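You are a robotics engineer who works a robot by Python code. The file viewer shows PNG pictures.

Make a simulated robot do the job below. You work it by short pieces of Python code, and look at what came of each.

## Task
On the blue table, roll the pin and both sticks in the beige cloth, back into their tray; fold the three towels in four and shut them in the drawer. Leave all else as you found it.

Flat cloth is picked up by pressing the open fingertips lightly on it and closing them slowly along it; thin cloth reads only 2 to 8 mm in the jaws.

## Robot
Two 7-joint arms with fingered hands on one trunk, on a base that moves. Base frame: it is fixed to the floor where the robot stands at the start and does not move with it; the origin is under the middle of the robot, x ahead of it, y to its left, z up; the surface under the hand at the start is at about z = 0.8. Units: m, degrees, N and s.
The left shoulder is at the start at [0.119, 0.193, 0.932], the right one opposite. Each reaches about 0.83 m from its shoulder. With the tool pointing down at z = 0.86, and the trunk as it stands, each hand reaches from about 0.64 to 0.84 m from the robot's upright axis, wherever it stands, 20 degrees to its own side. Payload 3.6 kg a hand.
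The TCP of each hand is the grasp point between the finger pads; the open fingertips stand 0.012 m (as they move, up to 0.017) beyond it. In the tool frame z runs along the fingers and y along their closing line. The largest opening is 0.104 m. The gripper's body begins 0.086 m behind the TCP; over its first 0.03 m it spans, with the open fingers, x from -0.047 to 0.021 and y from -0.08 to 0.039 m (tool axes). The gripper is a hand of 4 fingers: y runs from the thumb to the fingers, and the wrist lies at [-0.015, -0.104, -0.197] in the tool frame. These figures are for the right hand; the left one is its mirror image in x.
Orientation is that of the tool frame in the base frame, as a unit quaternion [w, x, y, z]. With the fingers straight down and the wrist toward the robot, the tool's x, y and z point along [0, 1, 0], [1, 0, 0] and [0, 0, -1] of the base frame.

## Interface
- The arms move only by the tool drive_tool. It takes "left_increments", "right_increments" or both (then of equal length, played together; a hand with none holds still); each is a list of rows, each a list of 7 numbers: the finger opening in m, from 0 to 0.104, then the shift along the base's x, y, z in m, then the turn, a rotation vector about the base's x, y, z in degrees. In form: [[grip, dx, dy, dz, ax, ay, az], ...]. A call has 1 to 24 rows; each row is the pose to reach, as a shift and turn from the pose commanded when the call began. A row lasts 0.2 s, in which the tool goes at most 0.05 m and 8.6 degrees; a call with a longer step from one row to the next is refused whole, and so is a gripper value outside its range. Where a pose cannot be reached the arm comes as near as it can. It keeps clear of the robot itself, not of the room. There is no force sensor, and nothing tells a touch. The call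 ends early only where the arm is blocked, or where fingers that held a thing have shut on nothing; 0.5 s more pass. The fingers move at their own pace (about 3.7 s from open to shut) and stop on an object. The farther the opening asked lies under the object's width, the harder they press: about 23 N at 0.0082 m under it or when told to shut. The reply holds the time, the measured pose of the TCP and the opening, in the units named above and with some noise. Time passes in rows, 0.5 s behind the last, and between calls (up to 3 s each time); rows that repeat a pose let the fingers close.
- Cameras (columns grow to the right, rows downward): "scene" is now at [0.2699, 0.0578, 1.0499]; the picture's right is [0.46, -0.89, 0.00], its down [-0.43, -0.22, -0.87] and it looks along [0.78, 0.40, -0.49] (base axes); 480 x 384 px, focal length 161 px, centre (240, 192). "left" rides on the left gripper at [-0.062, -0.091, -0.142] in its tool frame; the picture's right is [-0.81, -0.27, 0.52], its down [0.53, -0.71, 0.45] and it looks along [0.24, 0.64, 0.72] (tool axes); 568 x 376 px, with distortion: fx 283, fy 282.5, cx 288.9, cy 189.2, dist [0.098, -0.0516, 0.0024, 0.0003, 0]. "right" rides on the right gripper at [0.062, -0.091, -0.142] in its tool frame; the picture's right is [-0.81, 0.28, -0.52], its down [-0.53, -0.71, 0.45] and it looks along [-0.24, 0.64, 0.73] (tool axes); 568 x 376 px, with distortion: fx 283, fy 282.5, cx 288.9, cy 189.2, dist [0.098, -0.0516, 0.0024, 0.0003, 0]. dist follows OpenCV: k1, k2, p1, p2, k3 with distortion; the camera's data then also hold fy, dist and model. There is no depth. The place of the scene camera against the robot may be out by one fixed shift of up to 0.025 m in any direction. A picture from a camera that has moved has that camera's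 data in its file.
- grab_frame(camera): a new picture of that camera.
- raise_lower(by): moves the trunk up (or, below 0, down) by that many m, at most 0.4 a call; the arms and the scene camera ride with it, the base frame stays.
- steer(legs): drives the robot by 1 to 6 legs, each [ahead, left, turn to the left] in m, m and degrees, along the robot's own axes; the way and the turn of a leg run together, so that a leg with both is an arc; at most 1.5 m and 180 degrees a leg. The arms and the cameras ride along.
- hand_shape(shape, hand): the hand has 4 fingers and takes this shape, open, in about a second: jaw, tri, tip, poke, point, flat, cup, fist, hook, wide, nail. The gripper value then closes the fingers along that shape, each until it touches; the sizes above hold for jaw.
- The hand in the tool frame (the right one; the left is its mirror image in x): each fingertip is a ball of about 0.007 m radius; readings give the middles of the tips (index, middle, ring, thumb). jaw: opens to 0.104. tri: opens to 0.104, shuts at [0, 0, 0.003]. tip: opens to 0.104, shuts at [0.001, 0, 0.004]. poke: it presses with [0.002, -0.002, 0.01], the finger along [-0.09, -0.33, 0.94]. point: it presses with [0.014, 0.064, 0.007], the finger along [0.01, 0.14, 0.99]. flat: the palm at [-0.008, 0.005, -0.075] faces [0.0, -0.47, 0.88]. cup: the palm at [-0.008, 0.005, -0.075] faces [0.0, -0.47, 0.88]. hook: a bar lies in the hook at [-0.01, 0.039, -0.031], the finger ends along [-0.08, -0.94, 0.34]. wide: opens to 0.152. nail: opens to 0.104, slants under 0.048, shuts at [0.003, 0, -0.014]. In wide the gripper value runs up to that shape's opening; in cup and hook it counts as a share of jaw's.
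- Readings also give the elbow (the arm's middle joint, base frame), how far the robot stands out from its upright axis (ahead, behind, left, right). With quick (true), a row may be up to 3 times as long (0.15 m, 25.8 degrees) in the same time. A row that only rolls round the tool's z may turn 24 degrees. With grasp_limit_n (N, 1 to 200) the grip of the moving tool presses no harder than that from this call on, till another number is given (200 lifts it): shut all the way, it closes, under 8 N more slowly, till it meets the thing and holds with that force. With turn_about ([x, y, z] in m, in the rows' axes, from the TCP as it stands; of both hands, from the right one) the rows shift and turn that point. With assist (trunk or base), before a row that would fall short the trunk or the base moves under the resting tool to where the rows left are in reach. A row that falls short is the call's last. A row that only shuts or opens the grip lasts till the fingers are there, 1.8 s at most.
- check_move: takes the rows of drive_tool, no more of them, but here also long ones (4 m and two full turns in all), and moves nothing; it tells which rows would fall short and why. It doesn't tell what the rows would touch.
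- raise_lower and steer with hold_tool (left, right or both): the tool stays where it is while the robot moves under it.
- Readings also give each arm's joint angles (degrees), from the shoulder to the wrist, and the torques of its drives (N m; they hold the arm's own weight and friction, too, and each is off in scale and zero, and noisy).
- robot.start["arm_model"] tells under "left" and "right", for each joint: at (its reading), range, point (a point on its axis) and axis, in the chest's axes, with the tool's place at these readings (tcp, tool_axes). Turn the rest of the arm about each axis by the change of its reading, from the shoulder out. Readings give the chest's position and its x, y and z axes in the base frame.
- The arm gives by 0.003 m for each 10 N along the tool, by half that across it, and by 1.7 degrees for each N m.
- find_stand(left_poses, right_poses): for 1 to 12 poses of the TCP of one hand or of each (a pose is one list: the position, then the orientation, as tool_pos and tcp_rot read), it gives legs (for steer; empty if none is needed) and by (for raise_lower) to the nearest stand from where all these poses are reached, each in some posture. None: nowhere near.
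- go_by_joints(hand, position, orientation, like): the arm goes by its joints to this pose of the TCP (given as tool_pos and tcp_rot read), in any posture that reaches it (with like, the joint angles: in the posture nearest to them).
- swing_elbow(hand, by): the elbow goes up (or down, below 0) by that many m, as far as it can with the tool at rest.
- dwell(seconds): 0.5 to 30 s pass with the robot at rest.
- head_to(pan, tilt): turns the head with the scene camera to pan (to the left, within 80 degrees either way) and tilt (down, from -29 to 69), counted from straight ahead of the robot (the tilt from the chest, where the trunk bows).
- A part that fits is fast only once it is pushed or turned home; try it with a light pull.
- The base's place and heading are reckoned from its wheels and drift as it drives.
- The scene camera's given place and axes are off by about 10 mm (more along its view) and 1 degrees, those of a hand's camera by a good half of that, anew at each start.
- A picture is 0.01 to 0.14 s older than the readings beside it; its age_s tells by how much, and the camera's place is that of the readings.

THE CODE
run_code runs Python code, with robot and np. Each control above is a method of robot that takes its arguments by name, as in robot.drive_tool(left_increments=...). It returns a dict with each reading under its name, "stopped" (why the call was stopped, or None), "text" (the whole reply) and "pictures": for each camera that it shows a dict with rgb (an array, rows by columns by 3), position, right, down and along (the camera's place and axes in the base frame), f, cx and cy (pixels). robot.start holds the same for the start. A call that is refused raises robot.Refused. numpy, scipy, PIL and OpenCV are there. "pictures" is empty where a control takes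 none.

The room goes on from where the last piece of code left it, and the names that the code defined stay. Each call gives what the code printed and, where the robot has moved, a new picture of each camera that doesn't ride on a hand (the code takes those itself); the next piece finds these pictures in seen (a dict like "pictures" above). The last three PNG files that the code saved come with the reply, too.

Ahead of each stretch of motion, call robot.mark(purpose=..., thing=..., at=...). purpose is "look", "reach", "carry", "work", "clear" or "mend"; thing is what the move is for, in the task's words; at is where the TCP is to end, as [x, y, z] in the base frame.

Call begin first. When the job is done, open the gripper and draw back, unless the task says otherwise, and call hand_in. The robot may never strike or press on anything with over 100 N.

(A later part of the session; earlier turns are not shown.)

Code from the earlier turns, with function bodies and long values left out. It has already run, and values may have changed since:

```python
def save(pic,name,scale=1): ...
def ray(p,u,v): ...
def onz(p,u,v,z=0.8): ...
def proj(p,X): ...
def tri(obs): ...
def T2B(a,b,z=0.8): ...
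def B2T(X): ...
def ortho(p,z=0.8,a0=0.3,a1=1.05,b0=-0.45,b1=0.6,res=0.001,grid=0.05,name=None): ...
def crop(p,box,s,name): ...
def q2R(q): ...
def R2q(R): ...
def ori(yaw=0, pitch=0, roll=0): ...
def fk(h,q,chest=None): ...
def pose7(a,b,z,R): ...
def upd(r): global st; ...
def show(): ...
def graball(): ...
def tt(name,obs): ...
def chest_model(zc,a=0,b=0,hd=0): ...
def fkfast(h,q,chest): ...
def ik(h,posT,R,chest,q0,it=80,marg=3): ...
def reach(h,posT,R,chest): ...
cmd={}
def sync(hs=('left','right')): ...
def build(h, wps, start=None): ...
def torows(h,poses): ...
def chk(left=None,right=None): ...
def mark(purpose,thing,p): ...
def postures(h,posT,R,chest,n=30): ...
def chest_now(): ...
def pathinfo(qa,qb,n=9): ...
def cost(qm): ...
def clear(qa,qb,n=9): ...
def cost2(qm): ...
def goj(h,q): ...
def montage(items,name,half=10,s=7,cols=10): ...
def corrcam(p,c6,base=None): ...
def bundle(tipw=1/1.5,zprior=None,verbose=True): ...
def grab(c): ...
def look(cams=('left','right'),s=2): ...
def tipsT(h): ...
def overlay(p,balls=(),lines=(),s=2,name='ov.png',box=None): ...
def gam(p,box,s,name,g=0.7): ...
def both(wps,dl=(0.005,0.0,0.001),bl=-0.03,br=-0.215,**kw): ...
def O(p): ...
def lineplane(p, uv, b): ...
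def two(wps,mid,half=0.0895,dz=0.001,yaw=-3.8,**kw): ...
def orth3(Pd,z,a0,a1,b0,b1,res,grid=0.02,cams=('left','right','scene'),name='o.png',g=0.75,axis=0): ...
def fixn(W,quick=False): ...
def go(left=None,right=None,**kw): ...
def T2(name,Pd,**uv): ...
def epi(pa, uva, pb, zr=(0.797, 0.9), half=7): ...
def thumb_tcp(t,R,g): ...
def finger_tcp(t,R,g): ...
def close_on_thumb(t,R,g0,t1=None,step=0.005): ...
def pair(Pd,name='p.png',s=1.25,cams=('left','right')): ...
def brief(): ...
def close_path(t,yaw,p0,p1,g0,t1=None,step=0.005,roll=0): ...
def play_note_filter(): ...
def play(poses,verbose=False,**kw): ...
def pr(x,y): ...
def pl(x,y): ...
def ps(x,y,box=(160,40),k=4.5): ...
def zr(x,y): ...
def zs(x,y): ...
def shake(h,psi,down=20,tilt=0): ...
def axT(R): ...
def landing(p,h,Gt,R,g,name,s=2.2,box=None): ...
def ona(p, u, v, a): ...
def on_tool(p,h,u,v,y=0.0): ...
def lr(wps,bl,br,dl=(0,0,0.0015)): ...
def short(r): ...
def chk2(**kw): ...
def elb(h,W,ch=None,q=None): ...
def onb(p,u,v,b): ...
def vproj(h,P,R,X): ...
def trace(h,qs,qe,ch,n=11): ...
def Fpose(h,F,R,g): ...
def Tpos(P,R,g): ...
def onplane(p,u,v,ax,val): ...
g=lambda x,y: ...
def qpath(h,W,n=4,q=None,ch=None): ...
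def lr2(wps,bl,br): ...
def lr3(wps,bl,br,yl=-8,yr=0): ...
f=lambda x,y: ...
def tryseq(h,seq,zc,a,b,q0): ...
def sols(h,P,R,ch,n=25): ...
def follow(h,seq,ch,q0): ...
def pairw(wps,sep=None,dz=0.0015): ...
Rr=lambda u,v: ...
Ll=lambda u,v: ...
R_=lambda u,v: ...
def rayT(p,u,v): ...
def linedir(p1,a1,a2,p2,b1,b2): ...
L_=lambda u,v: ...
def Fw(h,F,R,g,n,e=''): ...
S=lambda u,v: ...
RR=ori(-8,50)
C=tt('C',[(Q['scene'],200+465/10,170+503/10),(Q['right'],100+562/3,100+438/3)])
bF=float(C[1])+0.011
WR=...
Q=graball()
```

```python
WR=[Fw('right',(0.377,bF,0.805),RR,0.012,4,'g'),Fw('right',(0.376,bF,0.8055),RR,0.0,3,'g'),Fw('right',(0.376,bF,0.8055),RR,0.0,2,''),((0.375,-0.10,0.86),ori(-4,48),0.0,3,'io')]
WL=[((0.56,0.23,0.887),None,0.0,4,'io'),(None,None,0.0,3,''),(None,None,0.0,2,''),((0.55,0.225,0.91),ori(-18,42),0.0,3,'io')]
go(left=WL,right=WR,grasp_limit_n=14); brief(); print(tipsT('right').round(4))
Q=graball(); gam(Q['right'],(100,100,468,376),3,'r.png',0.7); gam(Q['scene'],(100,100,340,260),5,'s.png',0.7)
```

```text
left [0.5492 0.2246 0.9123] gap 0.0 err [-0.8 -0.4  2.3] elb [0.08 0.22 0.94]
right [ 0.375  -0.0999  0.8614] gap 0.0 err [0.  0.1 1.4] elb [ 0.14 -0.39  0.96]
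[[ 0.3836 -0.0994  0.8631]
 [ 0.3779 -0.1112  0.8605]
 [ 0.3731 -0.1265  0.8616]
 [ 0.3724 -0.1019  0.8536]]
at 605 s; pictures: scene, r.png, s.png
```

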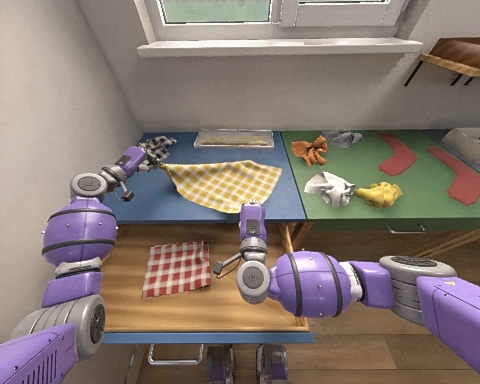

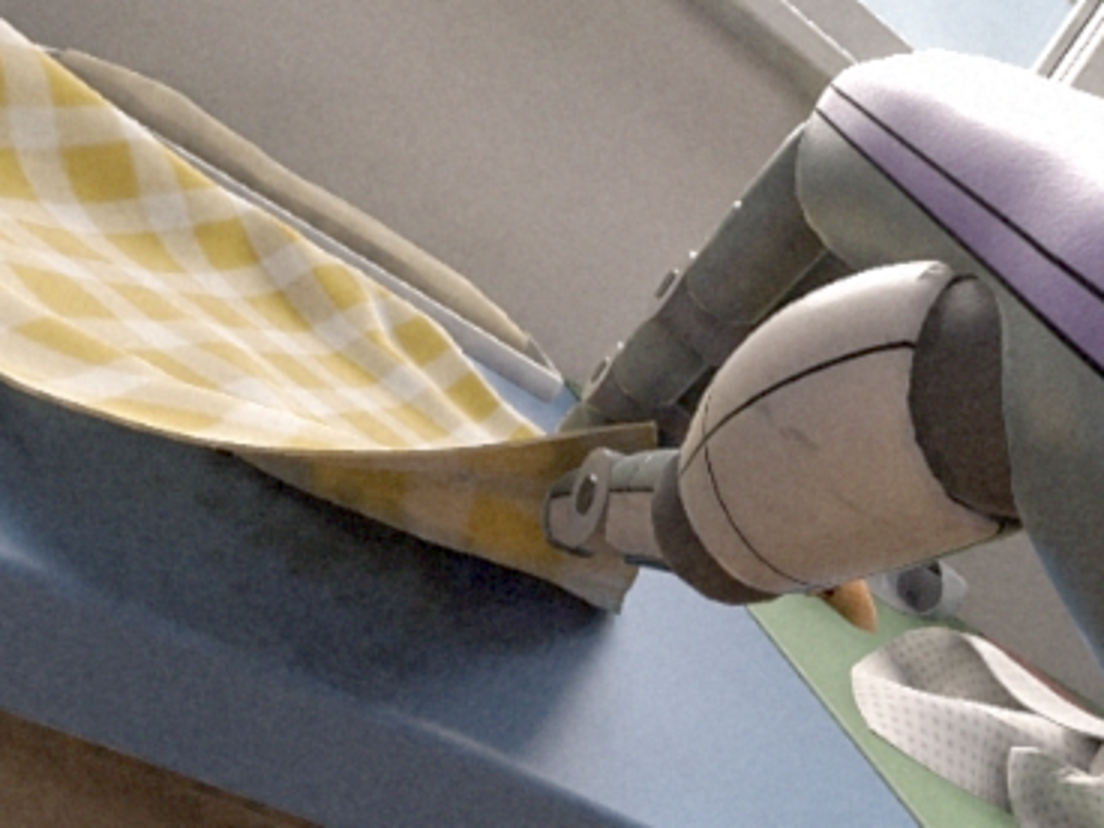

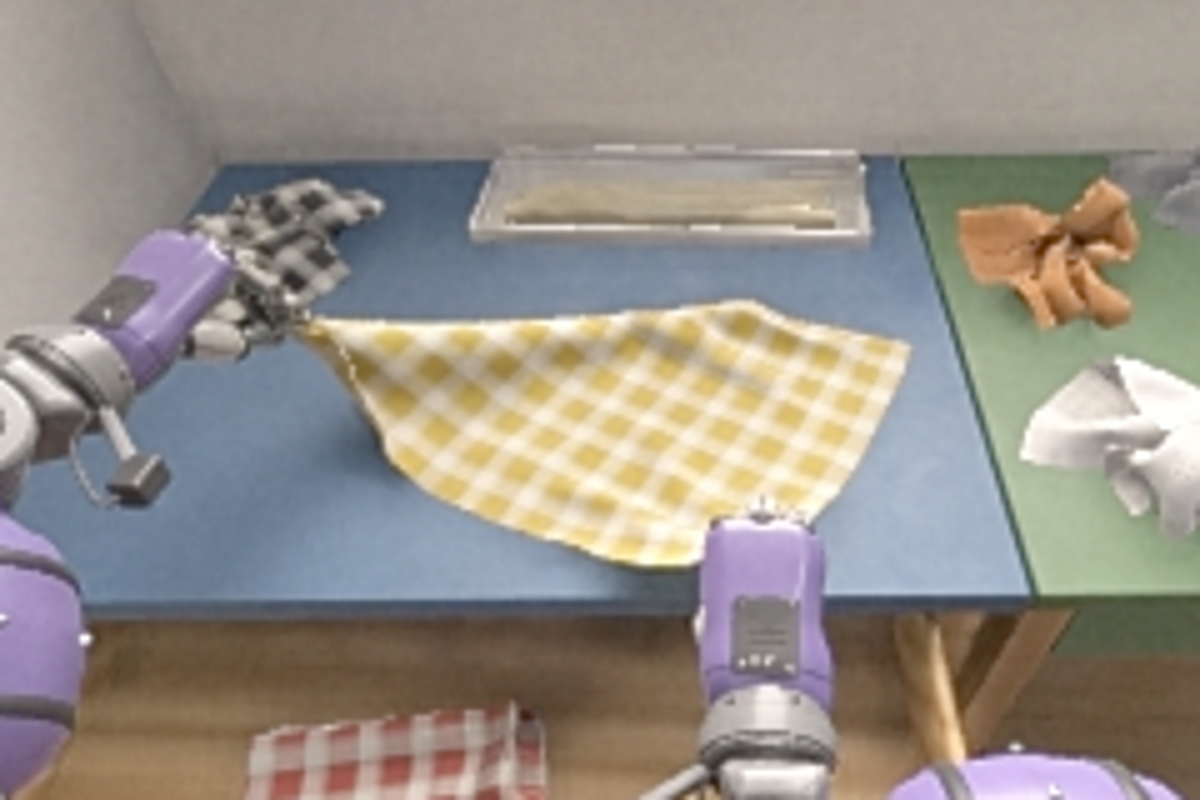

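```python
WL=[((0.52,0.205,1.0),ori(-20,40),0.0,3,'i'),((0.47,0.19,1.14),ori(-22,35),0.0,5,'o')]
WR=[((0.42,-0.165,0.99),ori(5,42),0.0,3,'i'),((0.46,-0.202,1.14),ori(12,35),0.0,5,'o')]
print(elb('left',WL),elb('right',WR))
mark('carry','yellow towel',(0.46,-0.202,1.14))
go(left=WL,right=WR); brief()
Q=graball(); gam(Q['scene'],(60,40,400,260),3.6,'s.png',0.7); pair(Q)
```

```text
[(0.0, 0.24, 102), (0.0, 0.28, 117)] [(0.0, -0.48, 134), (0.0, -0.52, 132)]
left [0.4698 0.19   1.1422] gap 0.0 err [-0.2  0.   2.2] elb [0.13 0.28 1.  ]
right [ 0.4604 -0.2014  1.1404] gap 0.0 err [0.4 0.6 0.4] elb [ 0.18 -0.52  1.16]
at 608 s; pictures: scene, s.png, p.png
```

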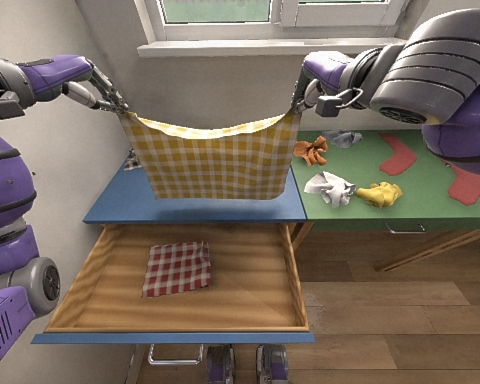

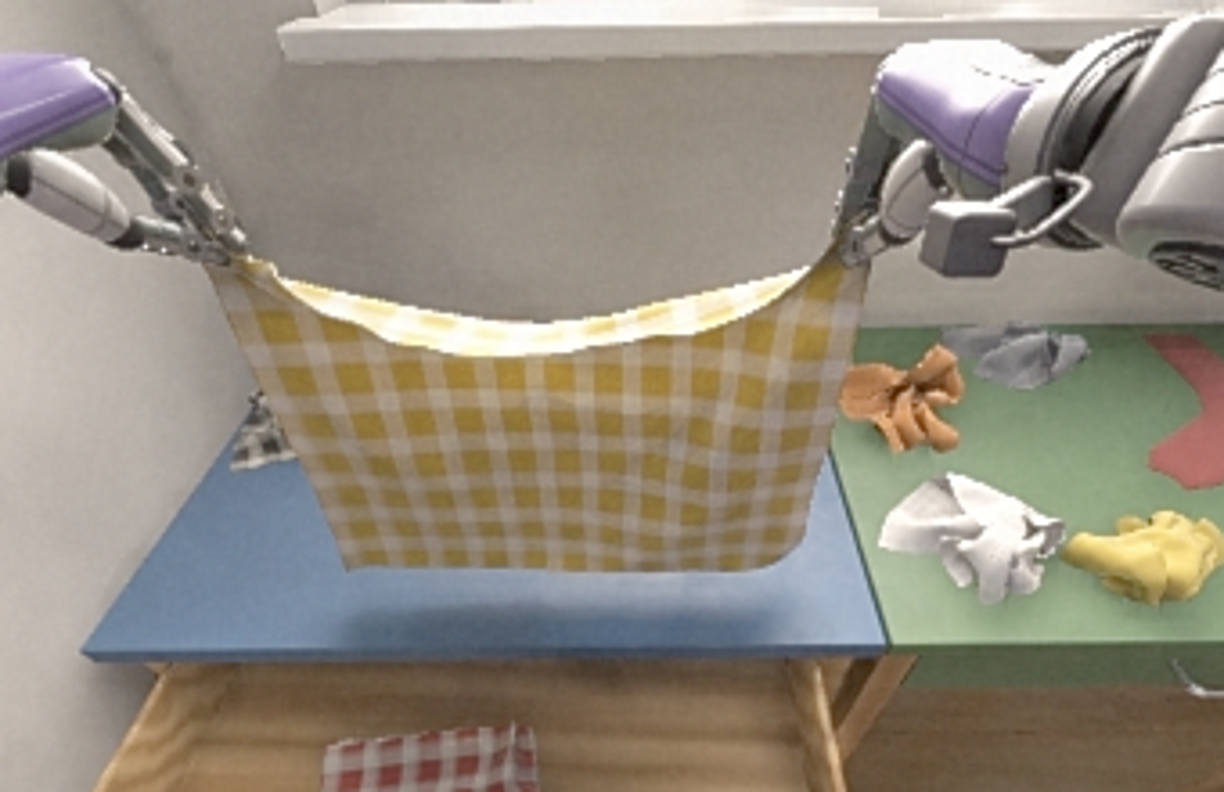

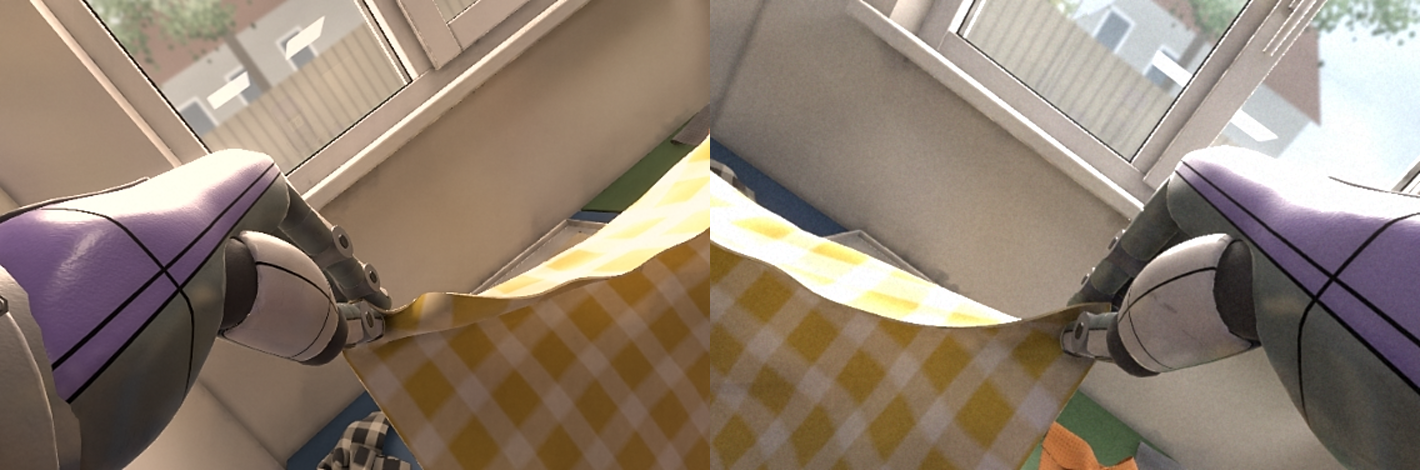

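```python
for a in (0.45,0.47,0.49): print(ona(Q['scene'],60+347/3.6,40+570/3.6,a).round(3),ona(Q['scene'],60+560/3.6,40+571/3.6,a).round(3),ona(Q['scene'],60+800/3.6,40+545/3.6,a).round(3))
bl,br=0.195,-0.213
WL=[((0.41,bl,1.135),ori(-27,20),0.0,3,'i'),((0.365,bl,1.115),ori(-30,8),0.0,2,''),((0.355,bl,1.07),ori(-30,8),0.0,3,'o')]
WR=[((0.40,br,1.135),ori(24,18),0.0,3,'i'),((0.355,br,1.115),ori(32,6),0.0,2,''),((0.34,br,1.068),ori(32,6),0.0,3,'o')]
print(elb('left',WL),elb('right',WR)); print(chk2(left=WL,right=WR))
```

```text
[0.45  0.225 0.837] [0.45  0.012 0.828] [ 0.45  -0.225  0.861]
[0.47  0.242 0.812] [0.47  0.017 0.803] [ 0.47  -0.233  0.838]
[0.49  0.259 0.787] [0.49  0.023 0.777] [ 0.49  -0.241  0.814]
[(0.0, 0.32, 119), (0.0, 0.33, 122), (0.0, 0.32, 125)] [(0.0, -0.54, 133), (0.0, -0.54, 132), (0.0, -0.55, 138)]
every row is in reach
at 611 s; pictures: scene
```

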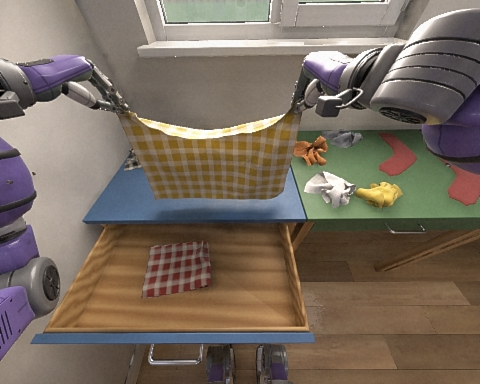

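```python
WL=[((0.41,bl,1.138),ori(-27,20),0.0,3,'i'),((0.36,bl,1.128),ori(-30,8),0.0,3,''),((0.352,bl,1.073),ori(-30,8),0.0,3,'o')]
WR=[((0.40,br,1.14),ori(24,18),0.0,3,'i'),((0.352,br,1.13),ori(32,6),0.0,3,''),((0.342,br,1.075),ori(32,6),0.0,3,'o')]
mark('work','yellow towel',(0.342,br,1.075))
go(left=WL,right=WR); brief()
Q=graball(); gam(Q['scene'],(40,80,420,300),3.3,'s.png',0.7); pair(Q)
```

```text
left [0.3521 0.1948 1.075 ] gap 0.0 err [ 0.1 -0.2  2. ] elb [0.06 0.36 1.05]
right [ 0.3416 -0.2123  1.0752] gap 0.0 err [-0.4  0.7  0.2] elb [ 0.14 -0.55  1.18]
at 614 s; pictures: scene, s.png, p.png
```

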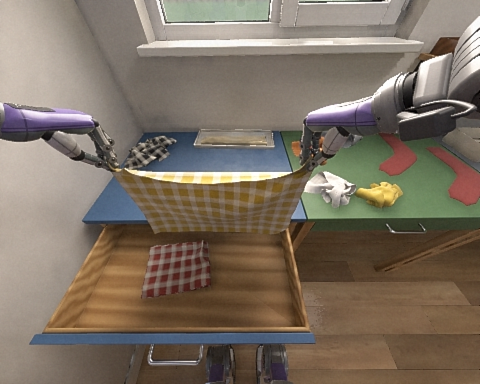

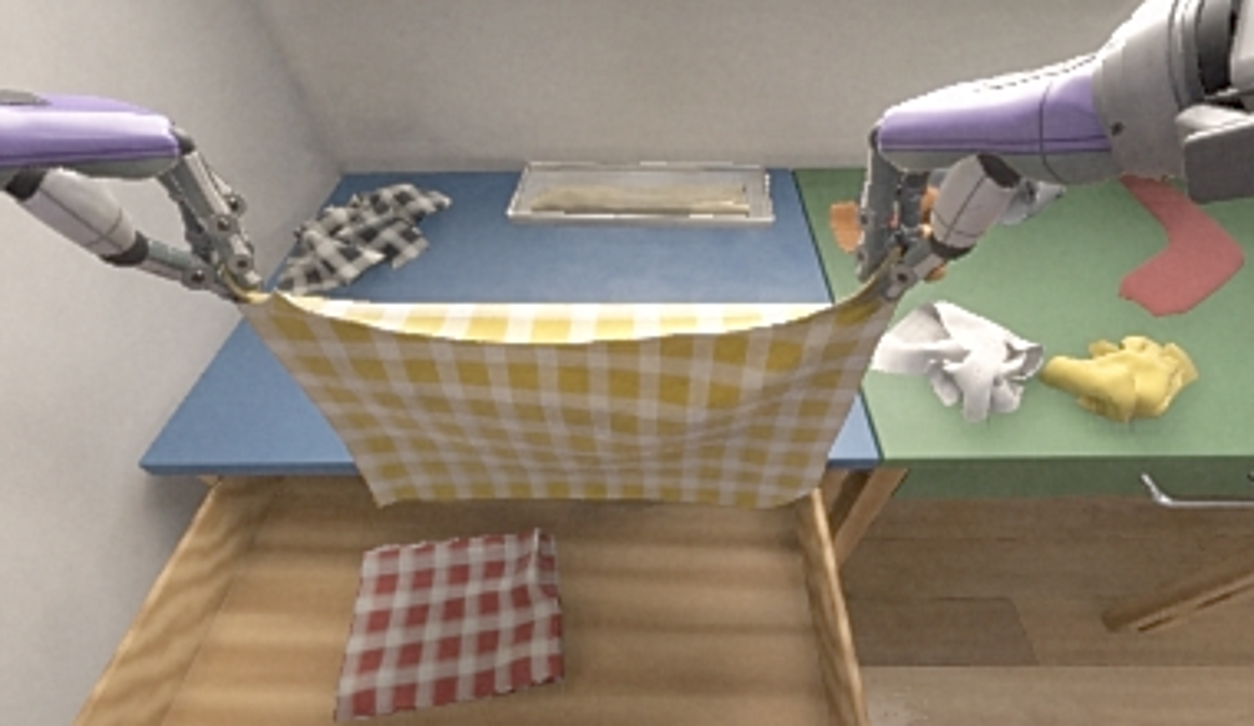

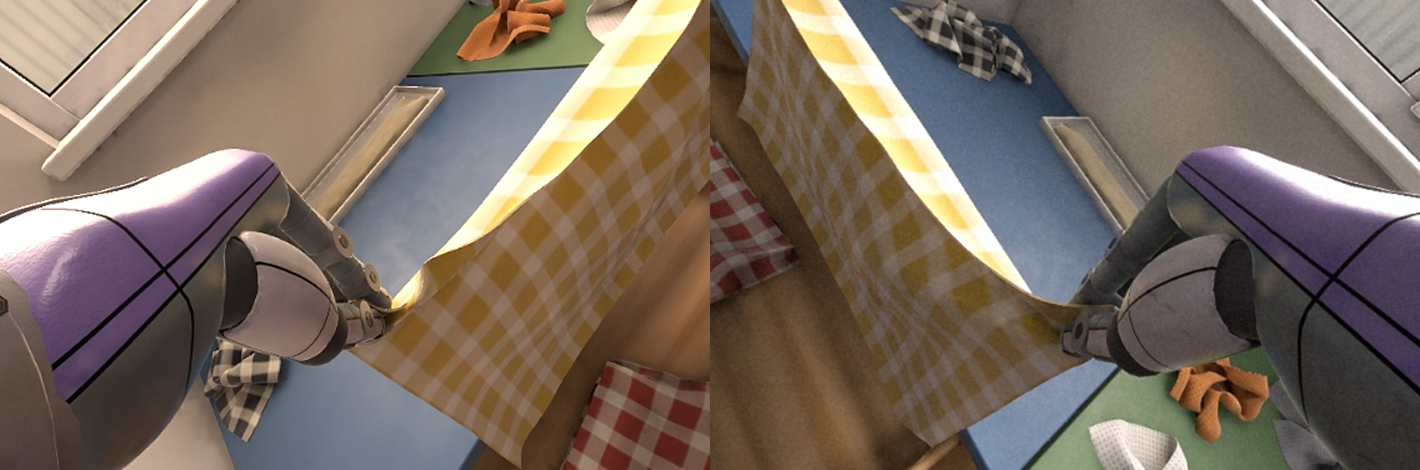

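```python
bl,br=0.202,-0.215
P=[(0.44,1.07,20,3,'i'),(0.50,1.037,28,2,''),(0.57,0.992,35,3,''),(0.64,0.947,38,4,'o')]
WL=[((a,bl,z),ori(y,p),0.0,n,e) for (a,z,p,n,e),y in zip(P,(-24,-18,-14,-12))]
WR=[((a,br,z+0.001),ori(y,p),0.0,n,e) for (a,z,p,n,e),y in zip(P,(20,10,2,0))]
print(elb('left',WL),elb('right',WR))
mark('work','yellow towel',(0.64,br,0.947))
go(left=WL,right=WR); brief()
Q=graball(); gam(Q['scene'],(90,90,350,250),4.6,'s.png',0.7); pair(Q); ortho(Q['scene'],0.802,0.35,0.7,-0.32,0.32,0.0006,0.05,'o.png');
```

```text
[(0.0, 0.33, 116), (0.0, 0.3, 109), (0.0, 0.26, 94), (0.0, 0.23, 70)] [(0.0, -0.54, 128), (0.0, -0.51, 121), (0.0, -0.47, 104), (0.0, -0.42, 81)]
left [0.64   0.2022 0.9494] gap 0.0 err [0.  0.2 2.4] elb [0.16 0.23 0.99]
right [ 0.6396 -0.2144  0.9486] gap 0.0 err [-0.4  0.6  0.6] elb [ 0.22 -0.42  1.06]
at 617 s; pictures: scene, s.png, p.png, o.png
```

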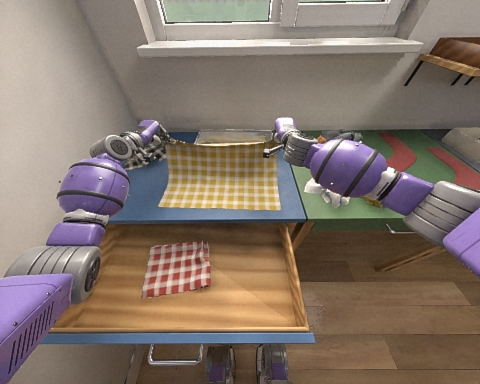

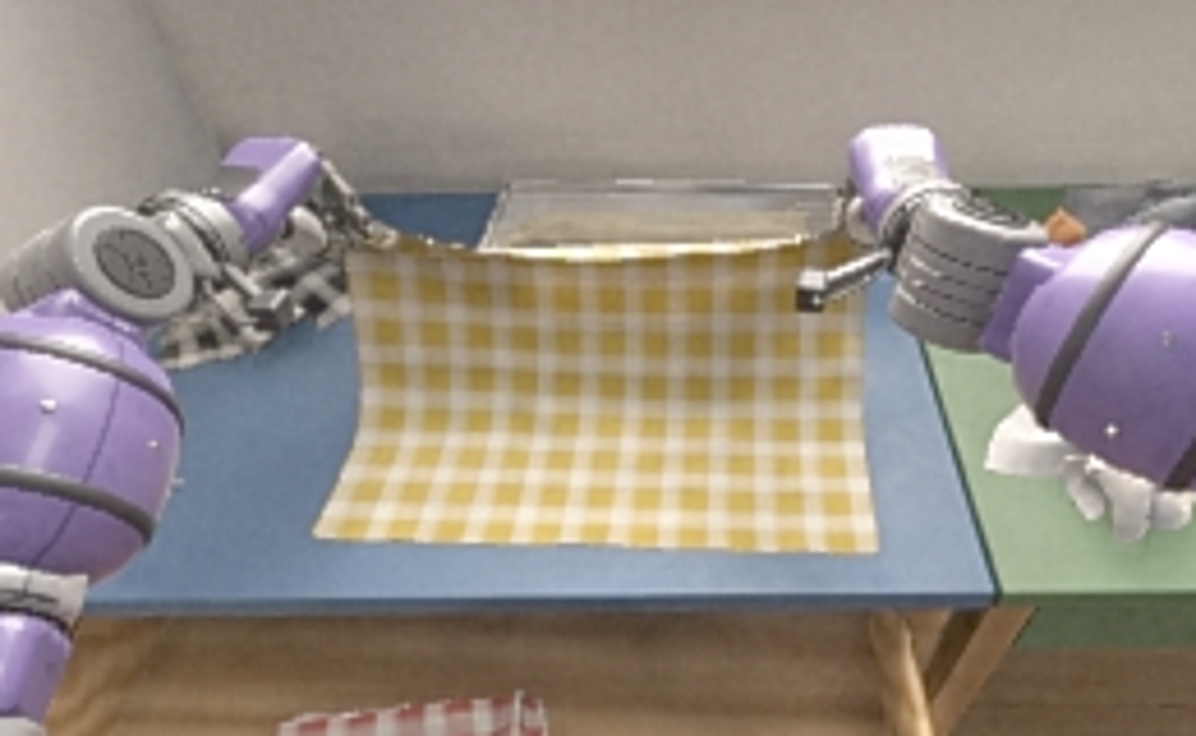

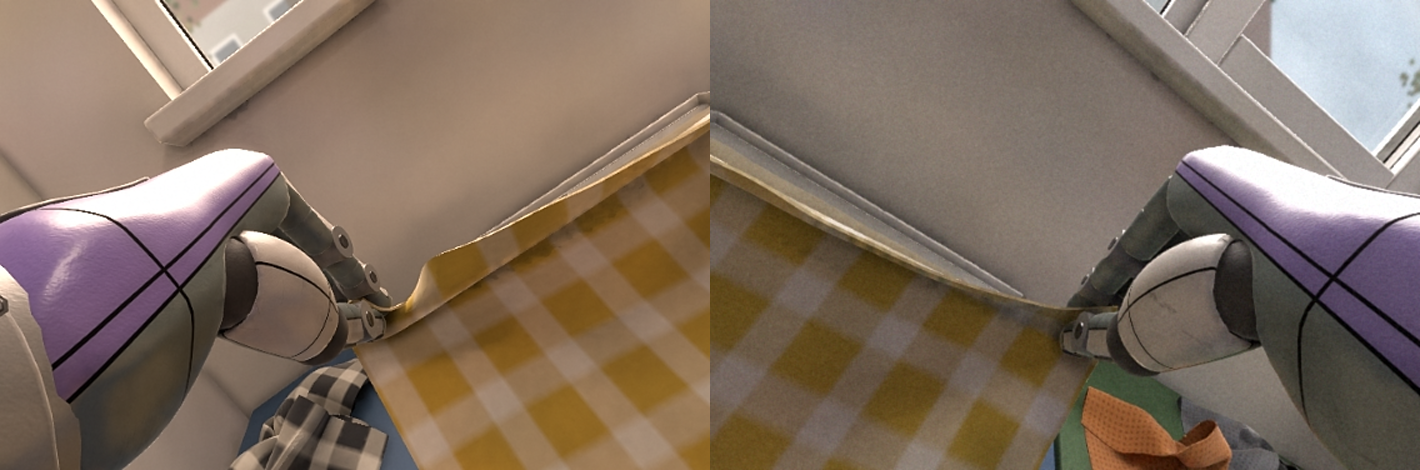

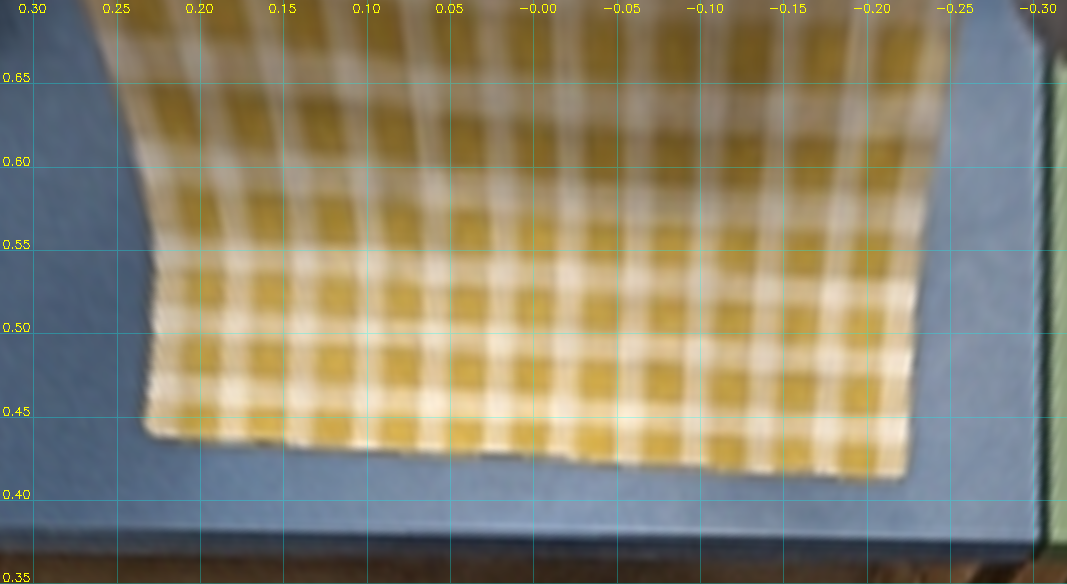

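```python
bl,br=0.213,-0.204
P=[(0.61,0.922,40,3,'i'),(0.535,0.882,42,3,''),(0.486,0.848,43,3,''),(0.452,0.828,44,3,'o')]
WL=[((a+0.016,b,z-0.001),ori(y,p),0.0,n,e) for (a,z,p,n,e),y,b in zip(P,(-10,-9,-8,-8),(0.206,0.21,bl,bl))]
WR=[((a-0.005,b,z),ori(y,p),0.0,n,e) for (a,z,p,n,e),y,b in zip(P,(-1,-2,-3,-3),(-0.211,-0.207,br,br))]
print(elb('left',WL),elb('right',WR))
mark('work','yellow towel',WR[-1][0])
go(left=WL,right=WR); brief()
Q=graball(); gam(Q['scene'],(90,110,350,250),4.6,'s.png',0.7); pair(Q)
```

```text
[(0.0, 0.23, 72), (0.0, 0.24, 87), (0.0, 0.25, 92), (0.0, 0.27, 94)] [(0.0, -0.43, 88), (0.0, -0.45, 100), (0.0, -0.45, 103), (0.0, -0.45, 105)]
left [0.468  0.2126 0.8297] gap 0.0 err [ 0.  -0.4  2.7] elb [-0.03  0.27  0.94]
right [ 0.4465 -0.2035  0.8283] gap 0.0 err [-0.5  0.5  0.3] elb [ 0.11 -0.45  0.98]
at 621 s; pictures: scene, s.png, p.png
```

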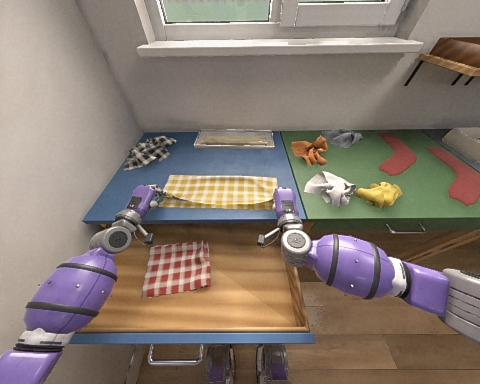

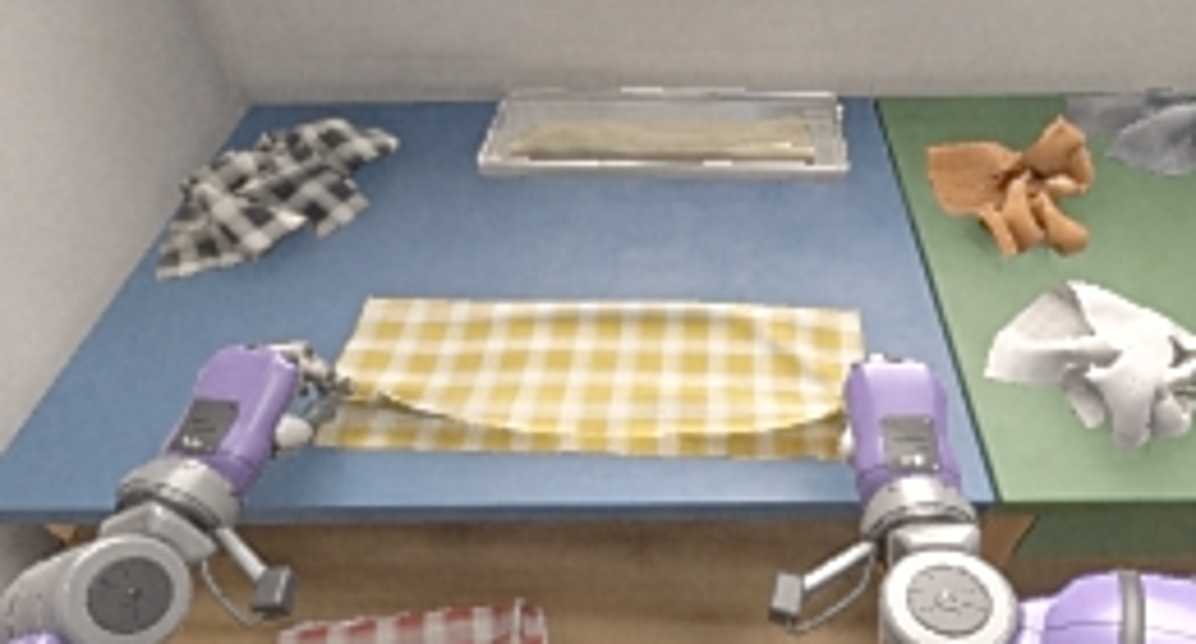

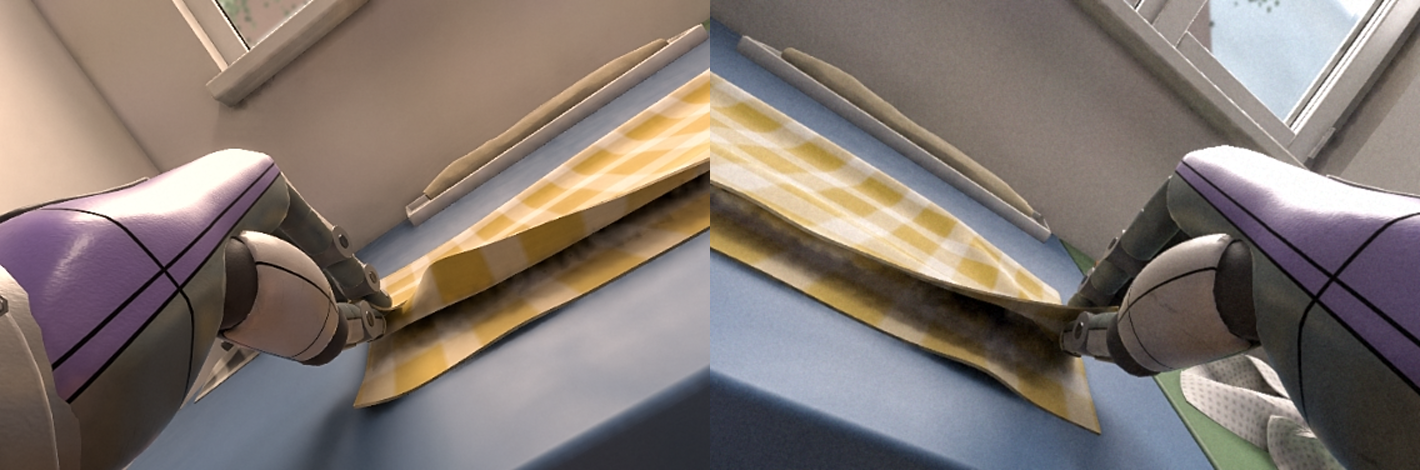

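```python
mark('clear','yellow towel',(0.40,-0.225,0.865))
WL=[((0.467,bl,0.831),None,0.024,4,'g'),((0.452,bl+0.006,0.833),None,0.026,2,'i'),((0.42,bl+0.018,0.842),None,0.03,2,''),((0.405,bl+0.015,0.875),ori(-12,40),0.035,2,'o')]
WR=[((0.446,br,0.832),None,0.024,4,'g'),((0.431,br-0.006,0.834),None,0.026,2,'i'),((0.40,br-0.018,0.843),None,0.03,2,''),((0.385,br-0.015,0.875),ori(2,40),0.035,2,'o')]
go(left=WL,right=WR); brief()
Q=graball(); pair(Q); ortho(Q['scene'],0.805,0.35,0.7,-0.32,0.32,0.0006,0.05,'o.png');
```

```text
left [0.405  0.2282 0.8771] gap 0.0333 err [-0.   0.2  2.1] elb [-0.08  0.29  0.97]
right [ 0.3851 -0.2189  0.8751] gap 0.0339 err [0.1 0.1 0.1] elb [ 0.08 -0.51  1.01]
at 623 s; pictures: scene, p.png, o.png
```

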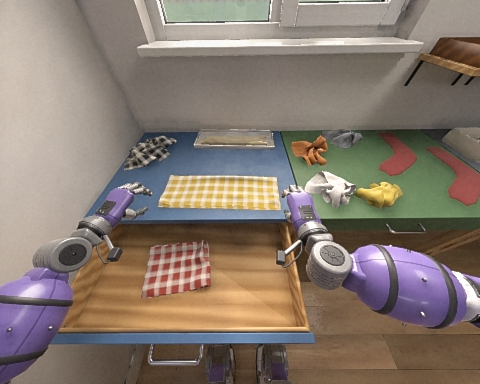

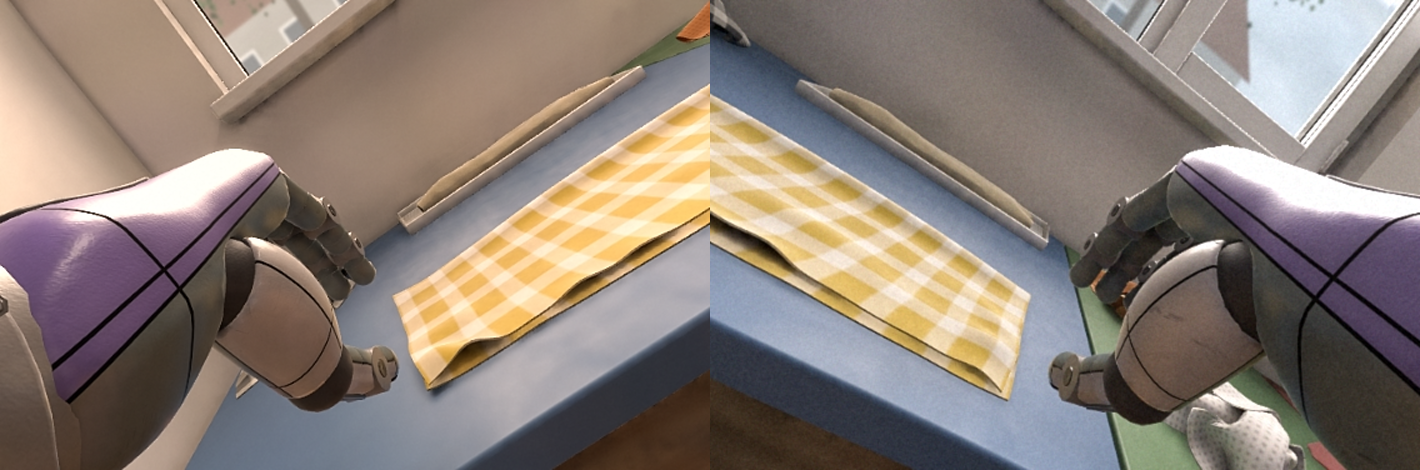

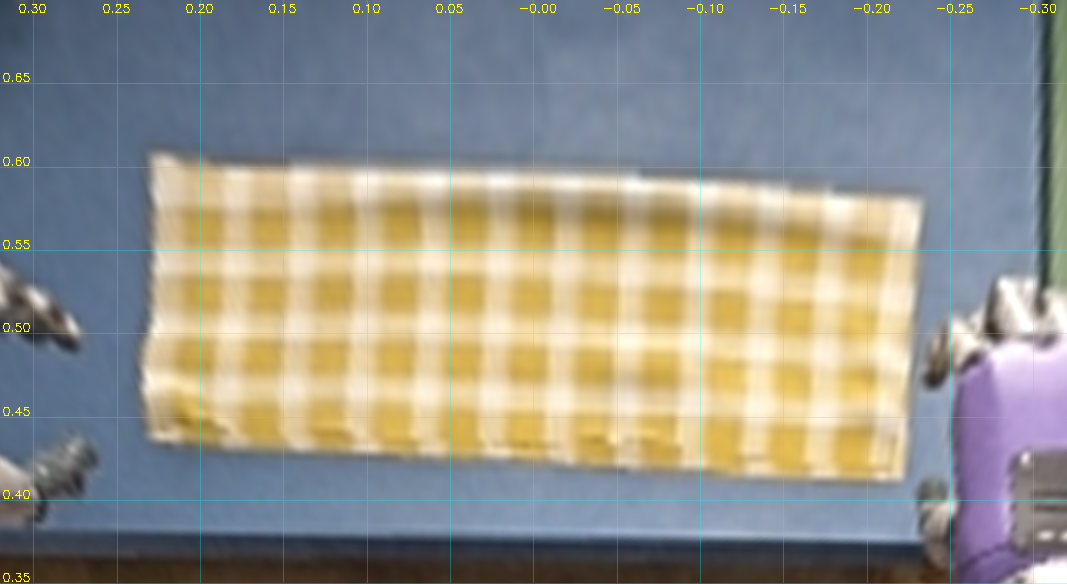

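```python
ch=chest_now()
for zc in (1.218,1.18,1.15,1.13):
    c_=chest_model(zc,-0.083,-0.092,0.6) 
    for R,nm in ((ori(-90,1),'y-90'),(ori(-90,1,6),'roll+6'),(ori(-90,1,-6),'roll-6')):
        q,e,el=ik('left',(0.556,-0.002,0.8095),R,c_,[95,5,-22,40,61,-98,-72]); print(zc,nm,round(e,3),q.round(),axT(R)[2].round(2))
print(ch[0],chest_model(1.218,-0.083,-0.092,0.6)[0])
```

```text
1.218 y-90 0.028 [ 88.   4. -25.  21.  61. -79. -92.] [ 0.   -0.02 -1.  ]
1.218 roll+6 0.011 [ 87.   4. -25.  21.  62. -75. -96.] [ 0.1  -0.02 -0.99]
1.218 roll-6 0.043 [ 93.   2. -26.  10.  63. -79. -94.] [-0.1  -0.02 -0.99]
1.18 y-90 0.009 [ 94.   4. -24.  20.  61. -82. -91.] [ 0.   -0.02 -1.  ]
1.18 roll+6 0.0 [ 88.   6. -22.  32.  59. -81. -89.] [ 0.1  -0.02 -0.99]
1.18 roll-6 0.026 [ 99.   2. -26.  10.  63. -83. -92.] [-0.1  -0.02 -0.99]
1.15 y-90 0.0 [ 95.   5. -22.  27.  60. -87. -86.] [ 0.   -0.02 -1.  ]
1.15 roll+6 0.0 [ 87.   8. -22.  45.  59. -86. -82.] [ 0.1  -0.02 -0.99]
1.15 roll-6 0.014 [105.   1. -23.   5.  61. -85. -92.] [-0.1  -0.02 -0.99]
1.13 y-90 0.0 [ 94.   7. -22.  36.  60. -91. -81.] [ 0.   -0.02 -1.  ]
1.13 roll+6 0.0 [ 87.   9. -21.  50.  60. -89. -78.] [ 0.1  -0.02 -0.99]
1.13 roll-6 0.006 [103.   3. -23.  17.  60. -90. -86.] [-0.1  -0.02 -0.99]
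[ 0.0001 -0.0989  1.2175] [-0.0019 -0.102   1.218 ]
at 623 s; pictures: none, as the robot has not moved
```

```python
WL=[((0.46,0.15,0.925),ori(-45,22),0.09,5,'i'),((0.555,-0.002,0.925),ori(-91,1),0.09,8,'o')]
WR=[((0.40,-0.15,0.925),ori(42,22),0.09,5,'i'),((0.449,0.003,0.925),ori(88,1),0.09,8,'o')]
qpath('left',WL,1); qpath('right',WR,1); c=chk2(left=WL,right=WR); print(c)
if c.startswith('every'):
    mark('reach','yellow towel',(0.449,0.003,0.84))
    go(left=WL,right=WR); upd(robot.raise_lower(by=-0.085)); sync(['left','right']); cmd['left'][2]=cmd['right'][2]=0.09; show()
    Q=graball(); pair(Q)
```

```text
[0.46  0.15  0.925] 0.0 [ 45.  53. -19.  98.  88. -49. -37.] [0.07 0.35 1.04]
[ 0.555 -0.002  0.925] 0.0 [102.   4. -47.  11.  85. -84. -90.] [0.28 0.1  1.16]
[ 0.4   -0.15   0.925] 0.0 [ 87.  57. -87. 123.  23. -33.  52.] [ 0.15 -0.53  1.12]
[0.449 0.003 0.925] 0.0 [ 112.   14. -103.   71.  117.  -45.  -43.] [ 0.29 -0.33  1.19]
every row is in reach
left pos [ 0.5554 -0.002   0.8436] ypr [-90.8   1.    0.3] gap 0.0909 elbow [0.2841 0.1312 1.012 ] q [95.6, 6.6, -20.5, 39.2, 59.5, -94.4, -78.5]
right pos [0.4489 0.0026 0.8417] ypr [88.2  1.1  0.4] gap 0.0906 elbow [ 0.275  -0.3213  0.986 ] q [92.7, 12.2, -60.5, 77.2, 78.3, -71.8, -35.0]
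robot [-0.0828 -0.0925] 0.6 chest [-0.0232 -0.0896  1.1328] bow 31.3 travel [-0.355, 0.181] out [0.7, 0.27, 0.3, 0.31] head [0.0, 50.0] t 629.1 stopped None
at 629 s; pictures: scene, p.png
```

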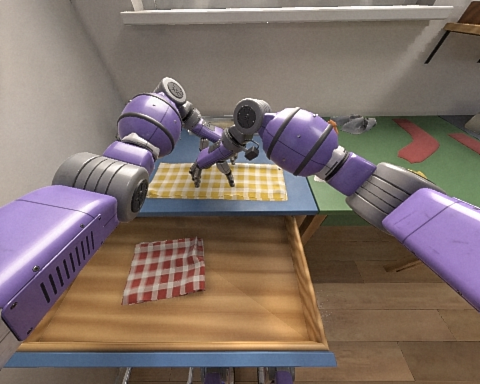

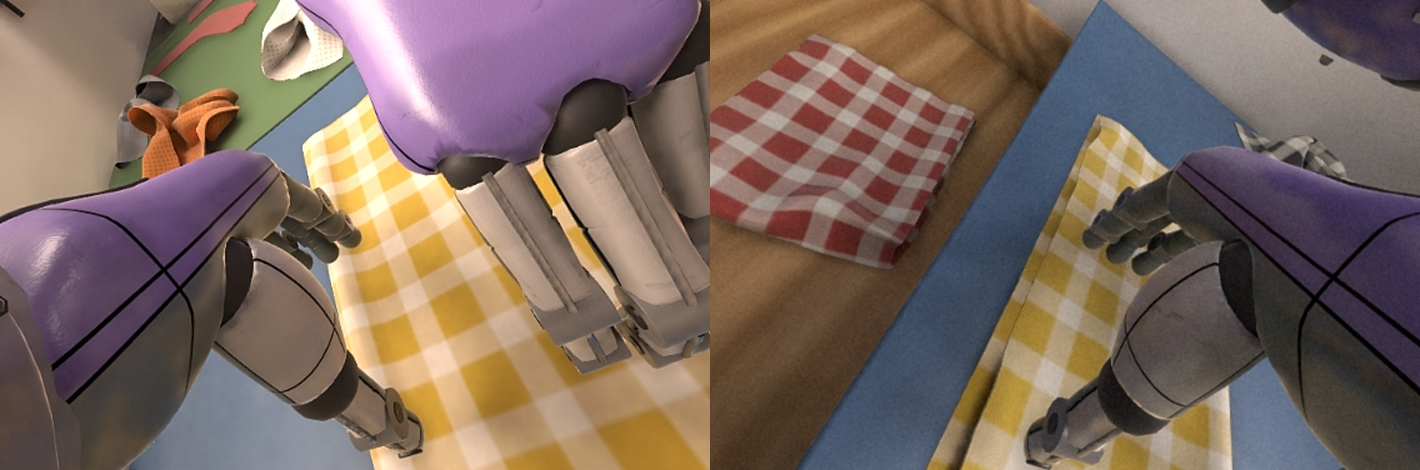

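```python
RLp,RRp=ori(-92,1),ori(87.5,1)
mark('work','yellow towel',(0.451,0.003,0.808))
go(left=[((0.556,-0.001,0.8092),RLp,0.09,5,'io')],right=[((0.451,0.004,0.8078),RRp,0.09,5,'io')]); brief(); print(tipsT('left').round(4)[:,2],tipsT('right').round(4)[:,2])
go(left=[((0.556,-0.001,0.8092),RLp,0.0,17,'g'),(None,None,0.0,3,'')],right=[((0.451,0.004,0.8078),RRp,0.0,17,'g'),(None,None,0.0,3,'')],grasp_limit_n=14); brief()
Q=graball(); pair(Q); gam(Q['scene'],(120,120,320,230),6,'s.png',0.7);
```

```text
left [ 0.5556 -0.0016  0.8133] gap 0.0906 err [-0.4 -0.6  4.1] elb [0.29 0.12 1.02]
right [0.4508 0.0051 0.8118] gap 0.0896 err [-0.2  1.1  4. ] elb [ 0.27 -0.32  0.97]
[0.8094 0.8102 0.8144 0.8094] [0.809  0.8087 0.8117 0.8078]
NOTE ['stopped in row 9 (left hand): the held thing left the tool; the commanded pose is now the measured one']
STOPPED stopped in row 9 (left hand): the held thing left the tool; the commanded pose is now the measured one
left [ 0.5572 -0.0034  0.8149] gap 0.0461 err [0. 0. 0.] elb [0.29 0.12 1.02]
right [0.4517 0.0056 0.8131] gap 0.0483 err [0. 0. 0.] elb [ 0.27 -0.32  0.97]
Traceback (most recent call last):
  File "code275", line 4, in <module>
    go(left=[((0.556,-0.001,0.8092),RLp,0.0,17,'g'),(None,None,0.0,3,'')],right=[((0.451,0.004,0.8078),RRp,0.0,17,'g'),(None,None,0.0,3,'')],grasp_limit_n=14); brief()
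    ~~^^^^^^^^^^^^^^^^^^^^^^^^^^^^^^^^^^^^^^^^^^^^^^^^^^^^^^^^^^^^^^^^^^^^^^^^^^^^^^^^^^^^^^^^^^^^^^^^^^^^^^^^^^^^^^^^^^^^^^^^^^^^^^^^^^^^^^^^^^^^^^^^^^^^^^^^
  File "code70", line 16, in go
    return play({h:build(h,W[h]) for h in W},**kw)
  File "code77", line 21, in play
    print('STOPPED',r['stopped']); sync(list(poses)); brief(); raise RuntimeError('stopped')
                                                               ^^^^^^^^^^^^^^^^^^^^^^^^^^^^^
RuntimeError: stopped
at 637 s; pictures: scene
```

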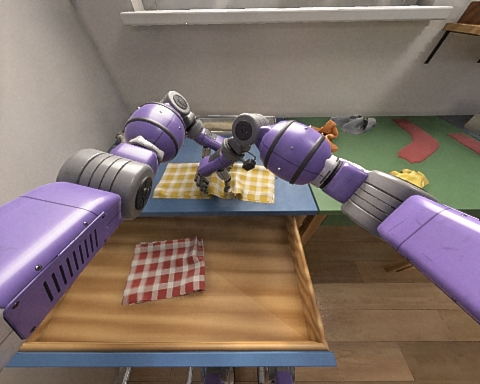

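```python
show(); print(cmd['left'][0],cmd['left'][2],cmd['right'][0],cmd['right'][2]); print(tipsT('left').round(4),tipsT('right').round(4))
Q0=Q; Q=graball(); pair(Q); gam(Q['scene'],(120,120,320,230),6,'s.png',0.7)
ortho(Q['scene'],0.805,0.35,0.7,-0.32,0.32,0.0006,0.05,'o.png');
```

```text
left pos [ 0.5572 -0.0034  0.8149] ypr [-91.8   1.2   0.1] gap 0.0461 elbow [0.287  0.1233 1.017 ] q [96.6, 5.1, -20.9, 30.8, 59.2, -90.8, -84.6]
right pos [0.4517 0.0056 0.8131] ypr [87.7  0.9 -0.4] gap 0.0483 elbow [ 0.2699 -0.3156  0.974 ] q [90.4, 11.3, -61.5, 74.8, 76.3, -69.0, -37.0]
robot [-0.0828 -0.0924] 0.6 chest [-0.0235 -0.0897  1.1327] bow 31.3 travel [-0.355, 0.181] out [0.7, 0.27, 0.29, 0.3] head [0.0, 50.0] t 636.8 stopped stopped in row 9 (left hand): the held thing left the tool; the commanded pose is now the measured one
[ 0.5572 -0.0034  0.8149] 0.0 [0.4517 0.0056 0.8131] 0.0
[[ 0.5499 -0.0348  0.8114]
 [ 0.5678 -0.0336  0.8115]
 [ 0.5836 -0.0323  0.8158]
 [ 0.5581  0.0294  0.8108]] [[ 0.447   0.0347  0.8099]
 [ 0.4639  0.0339  0.8096]
 [ 0.48    0.0339  0.8134]
 [ 0.4498 -0.0293  0.8095]]
at 637 s; pictures: p.png, s.png, o.png
```

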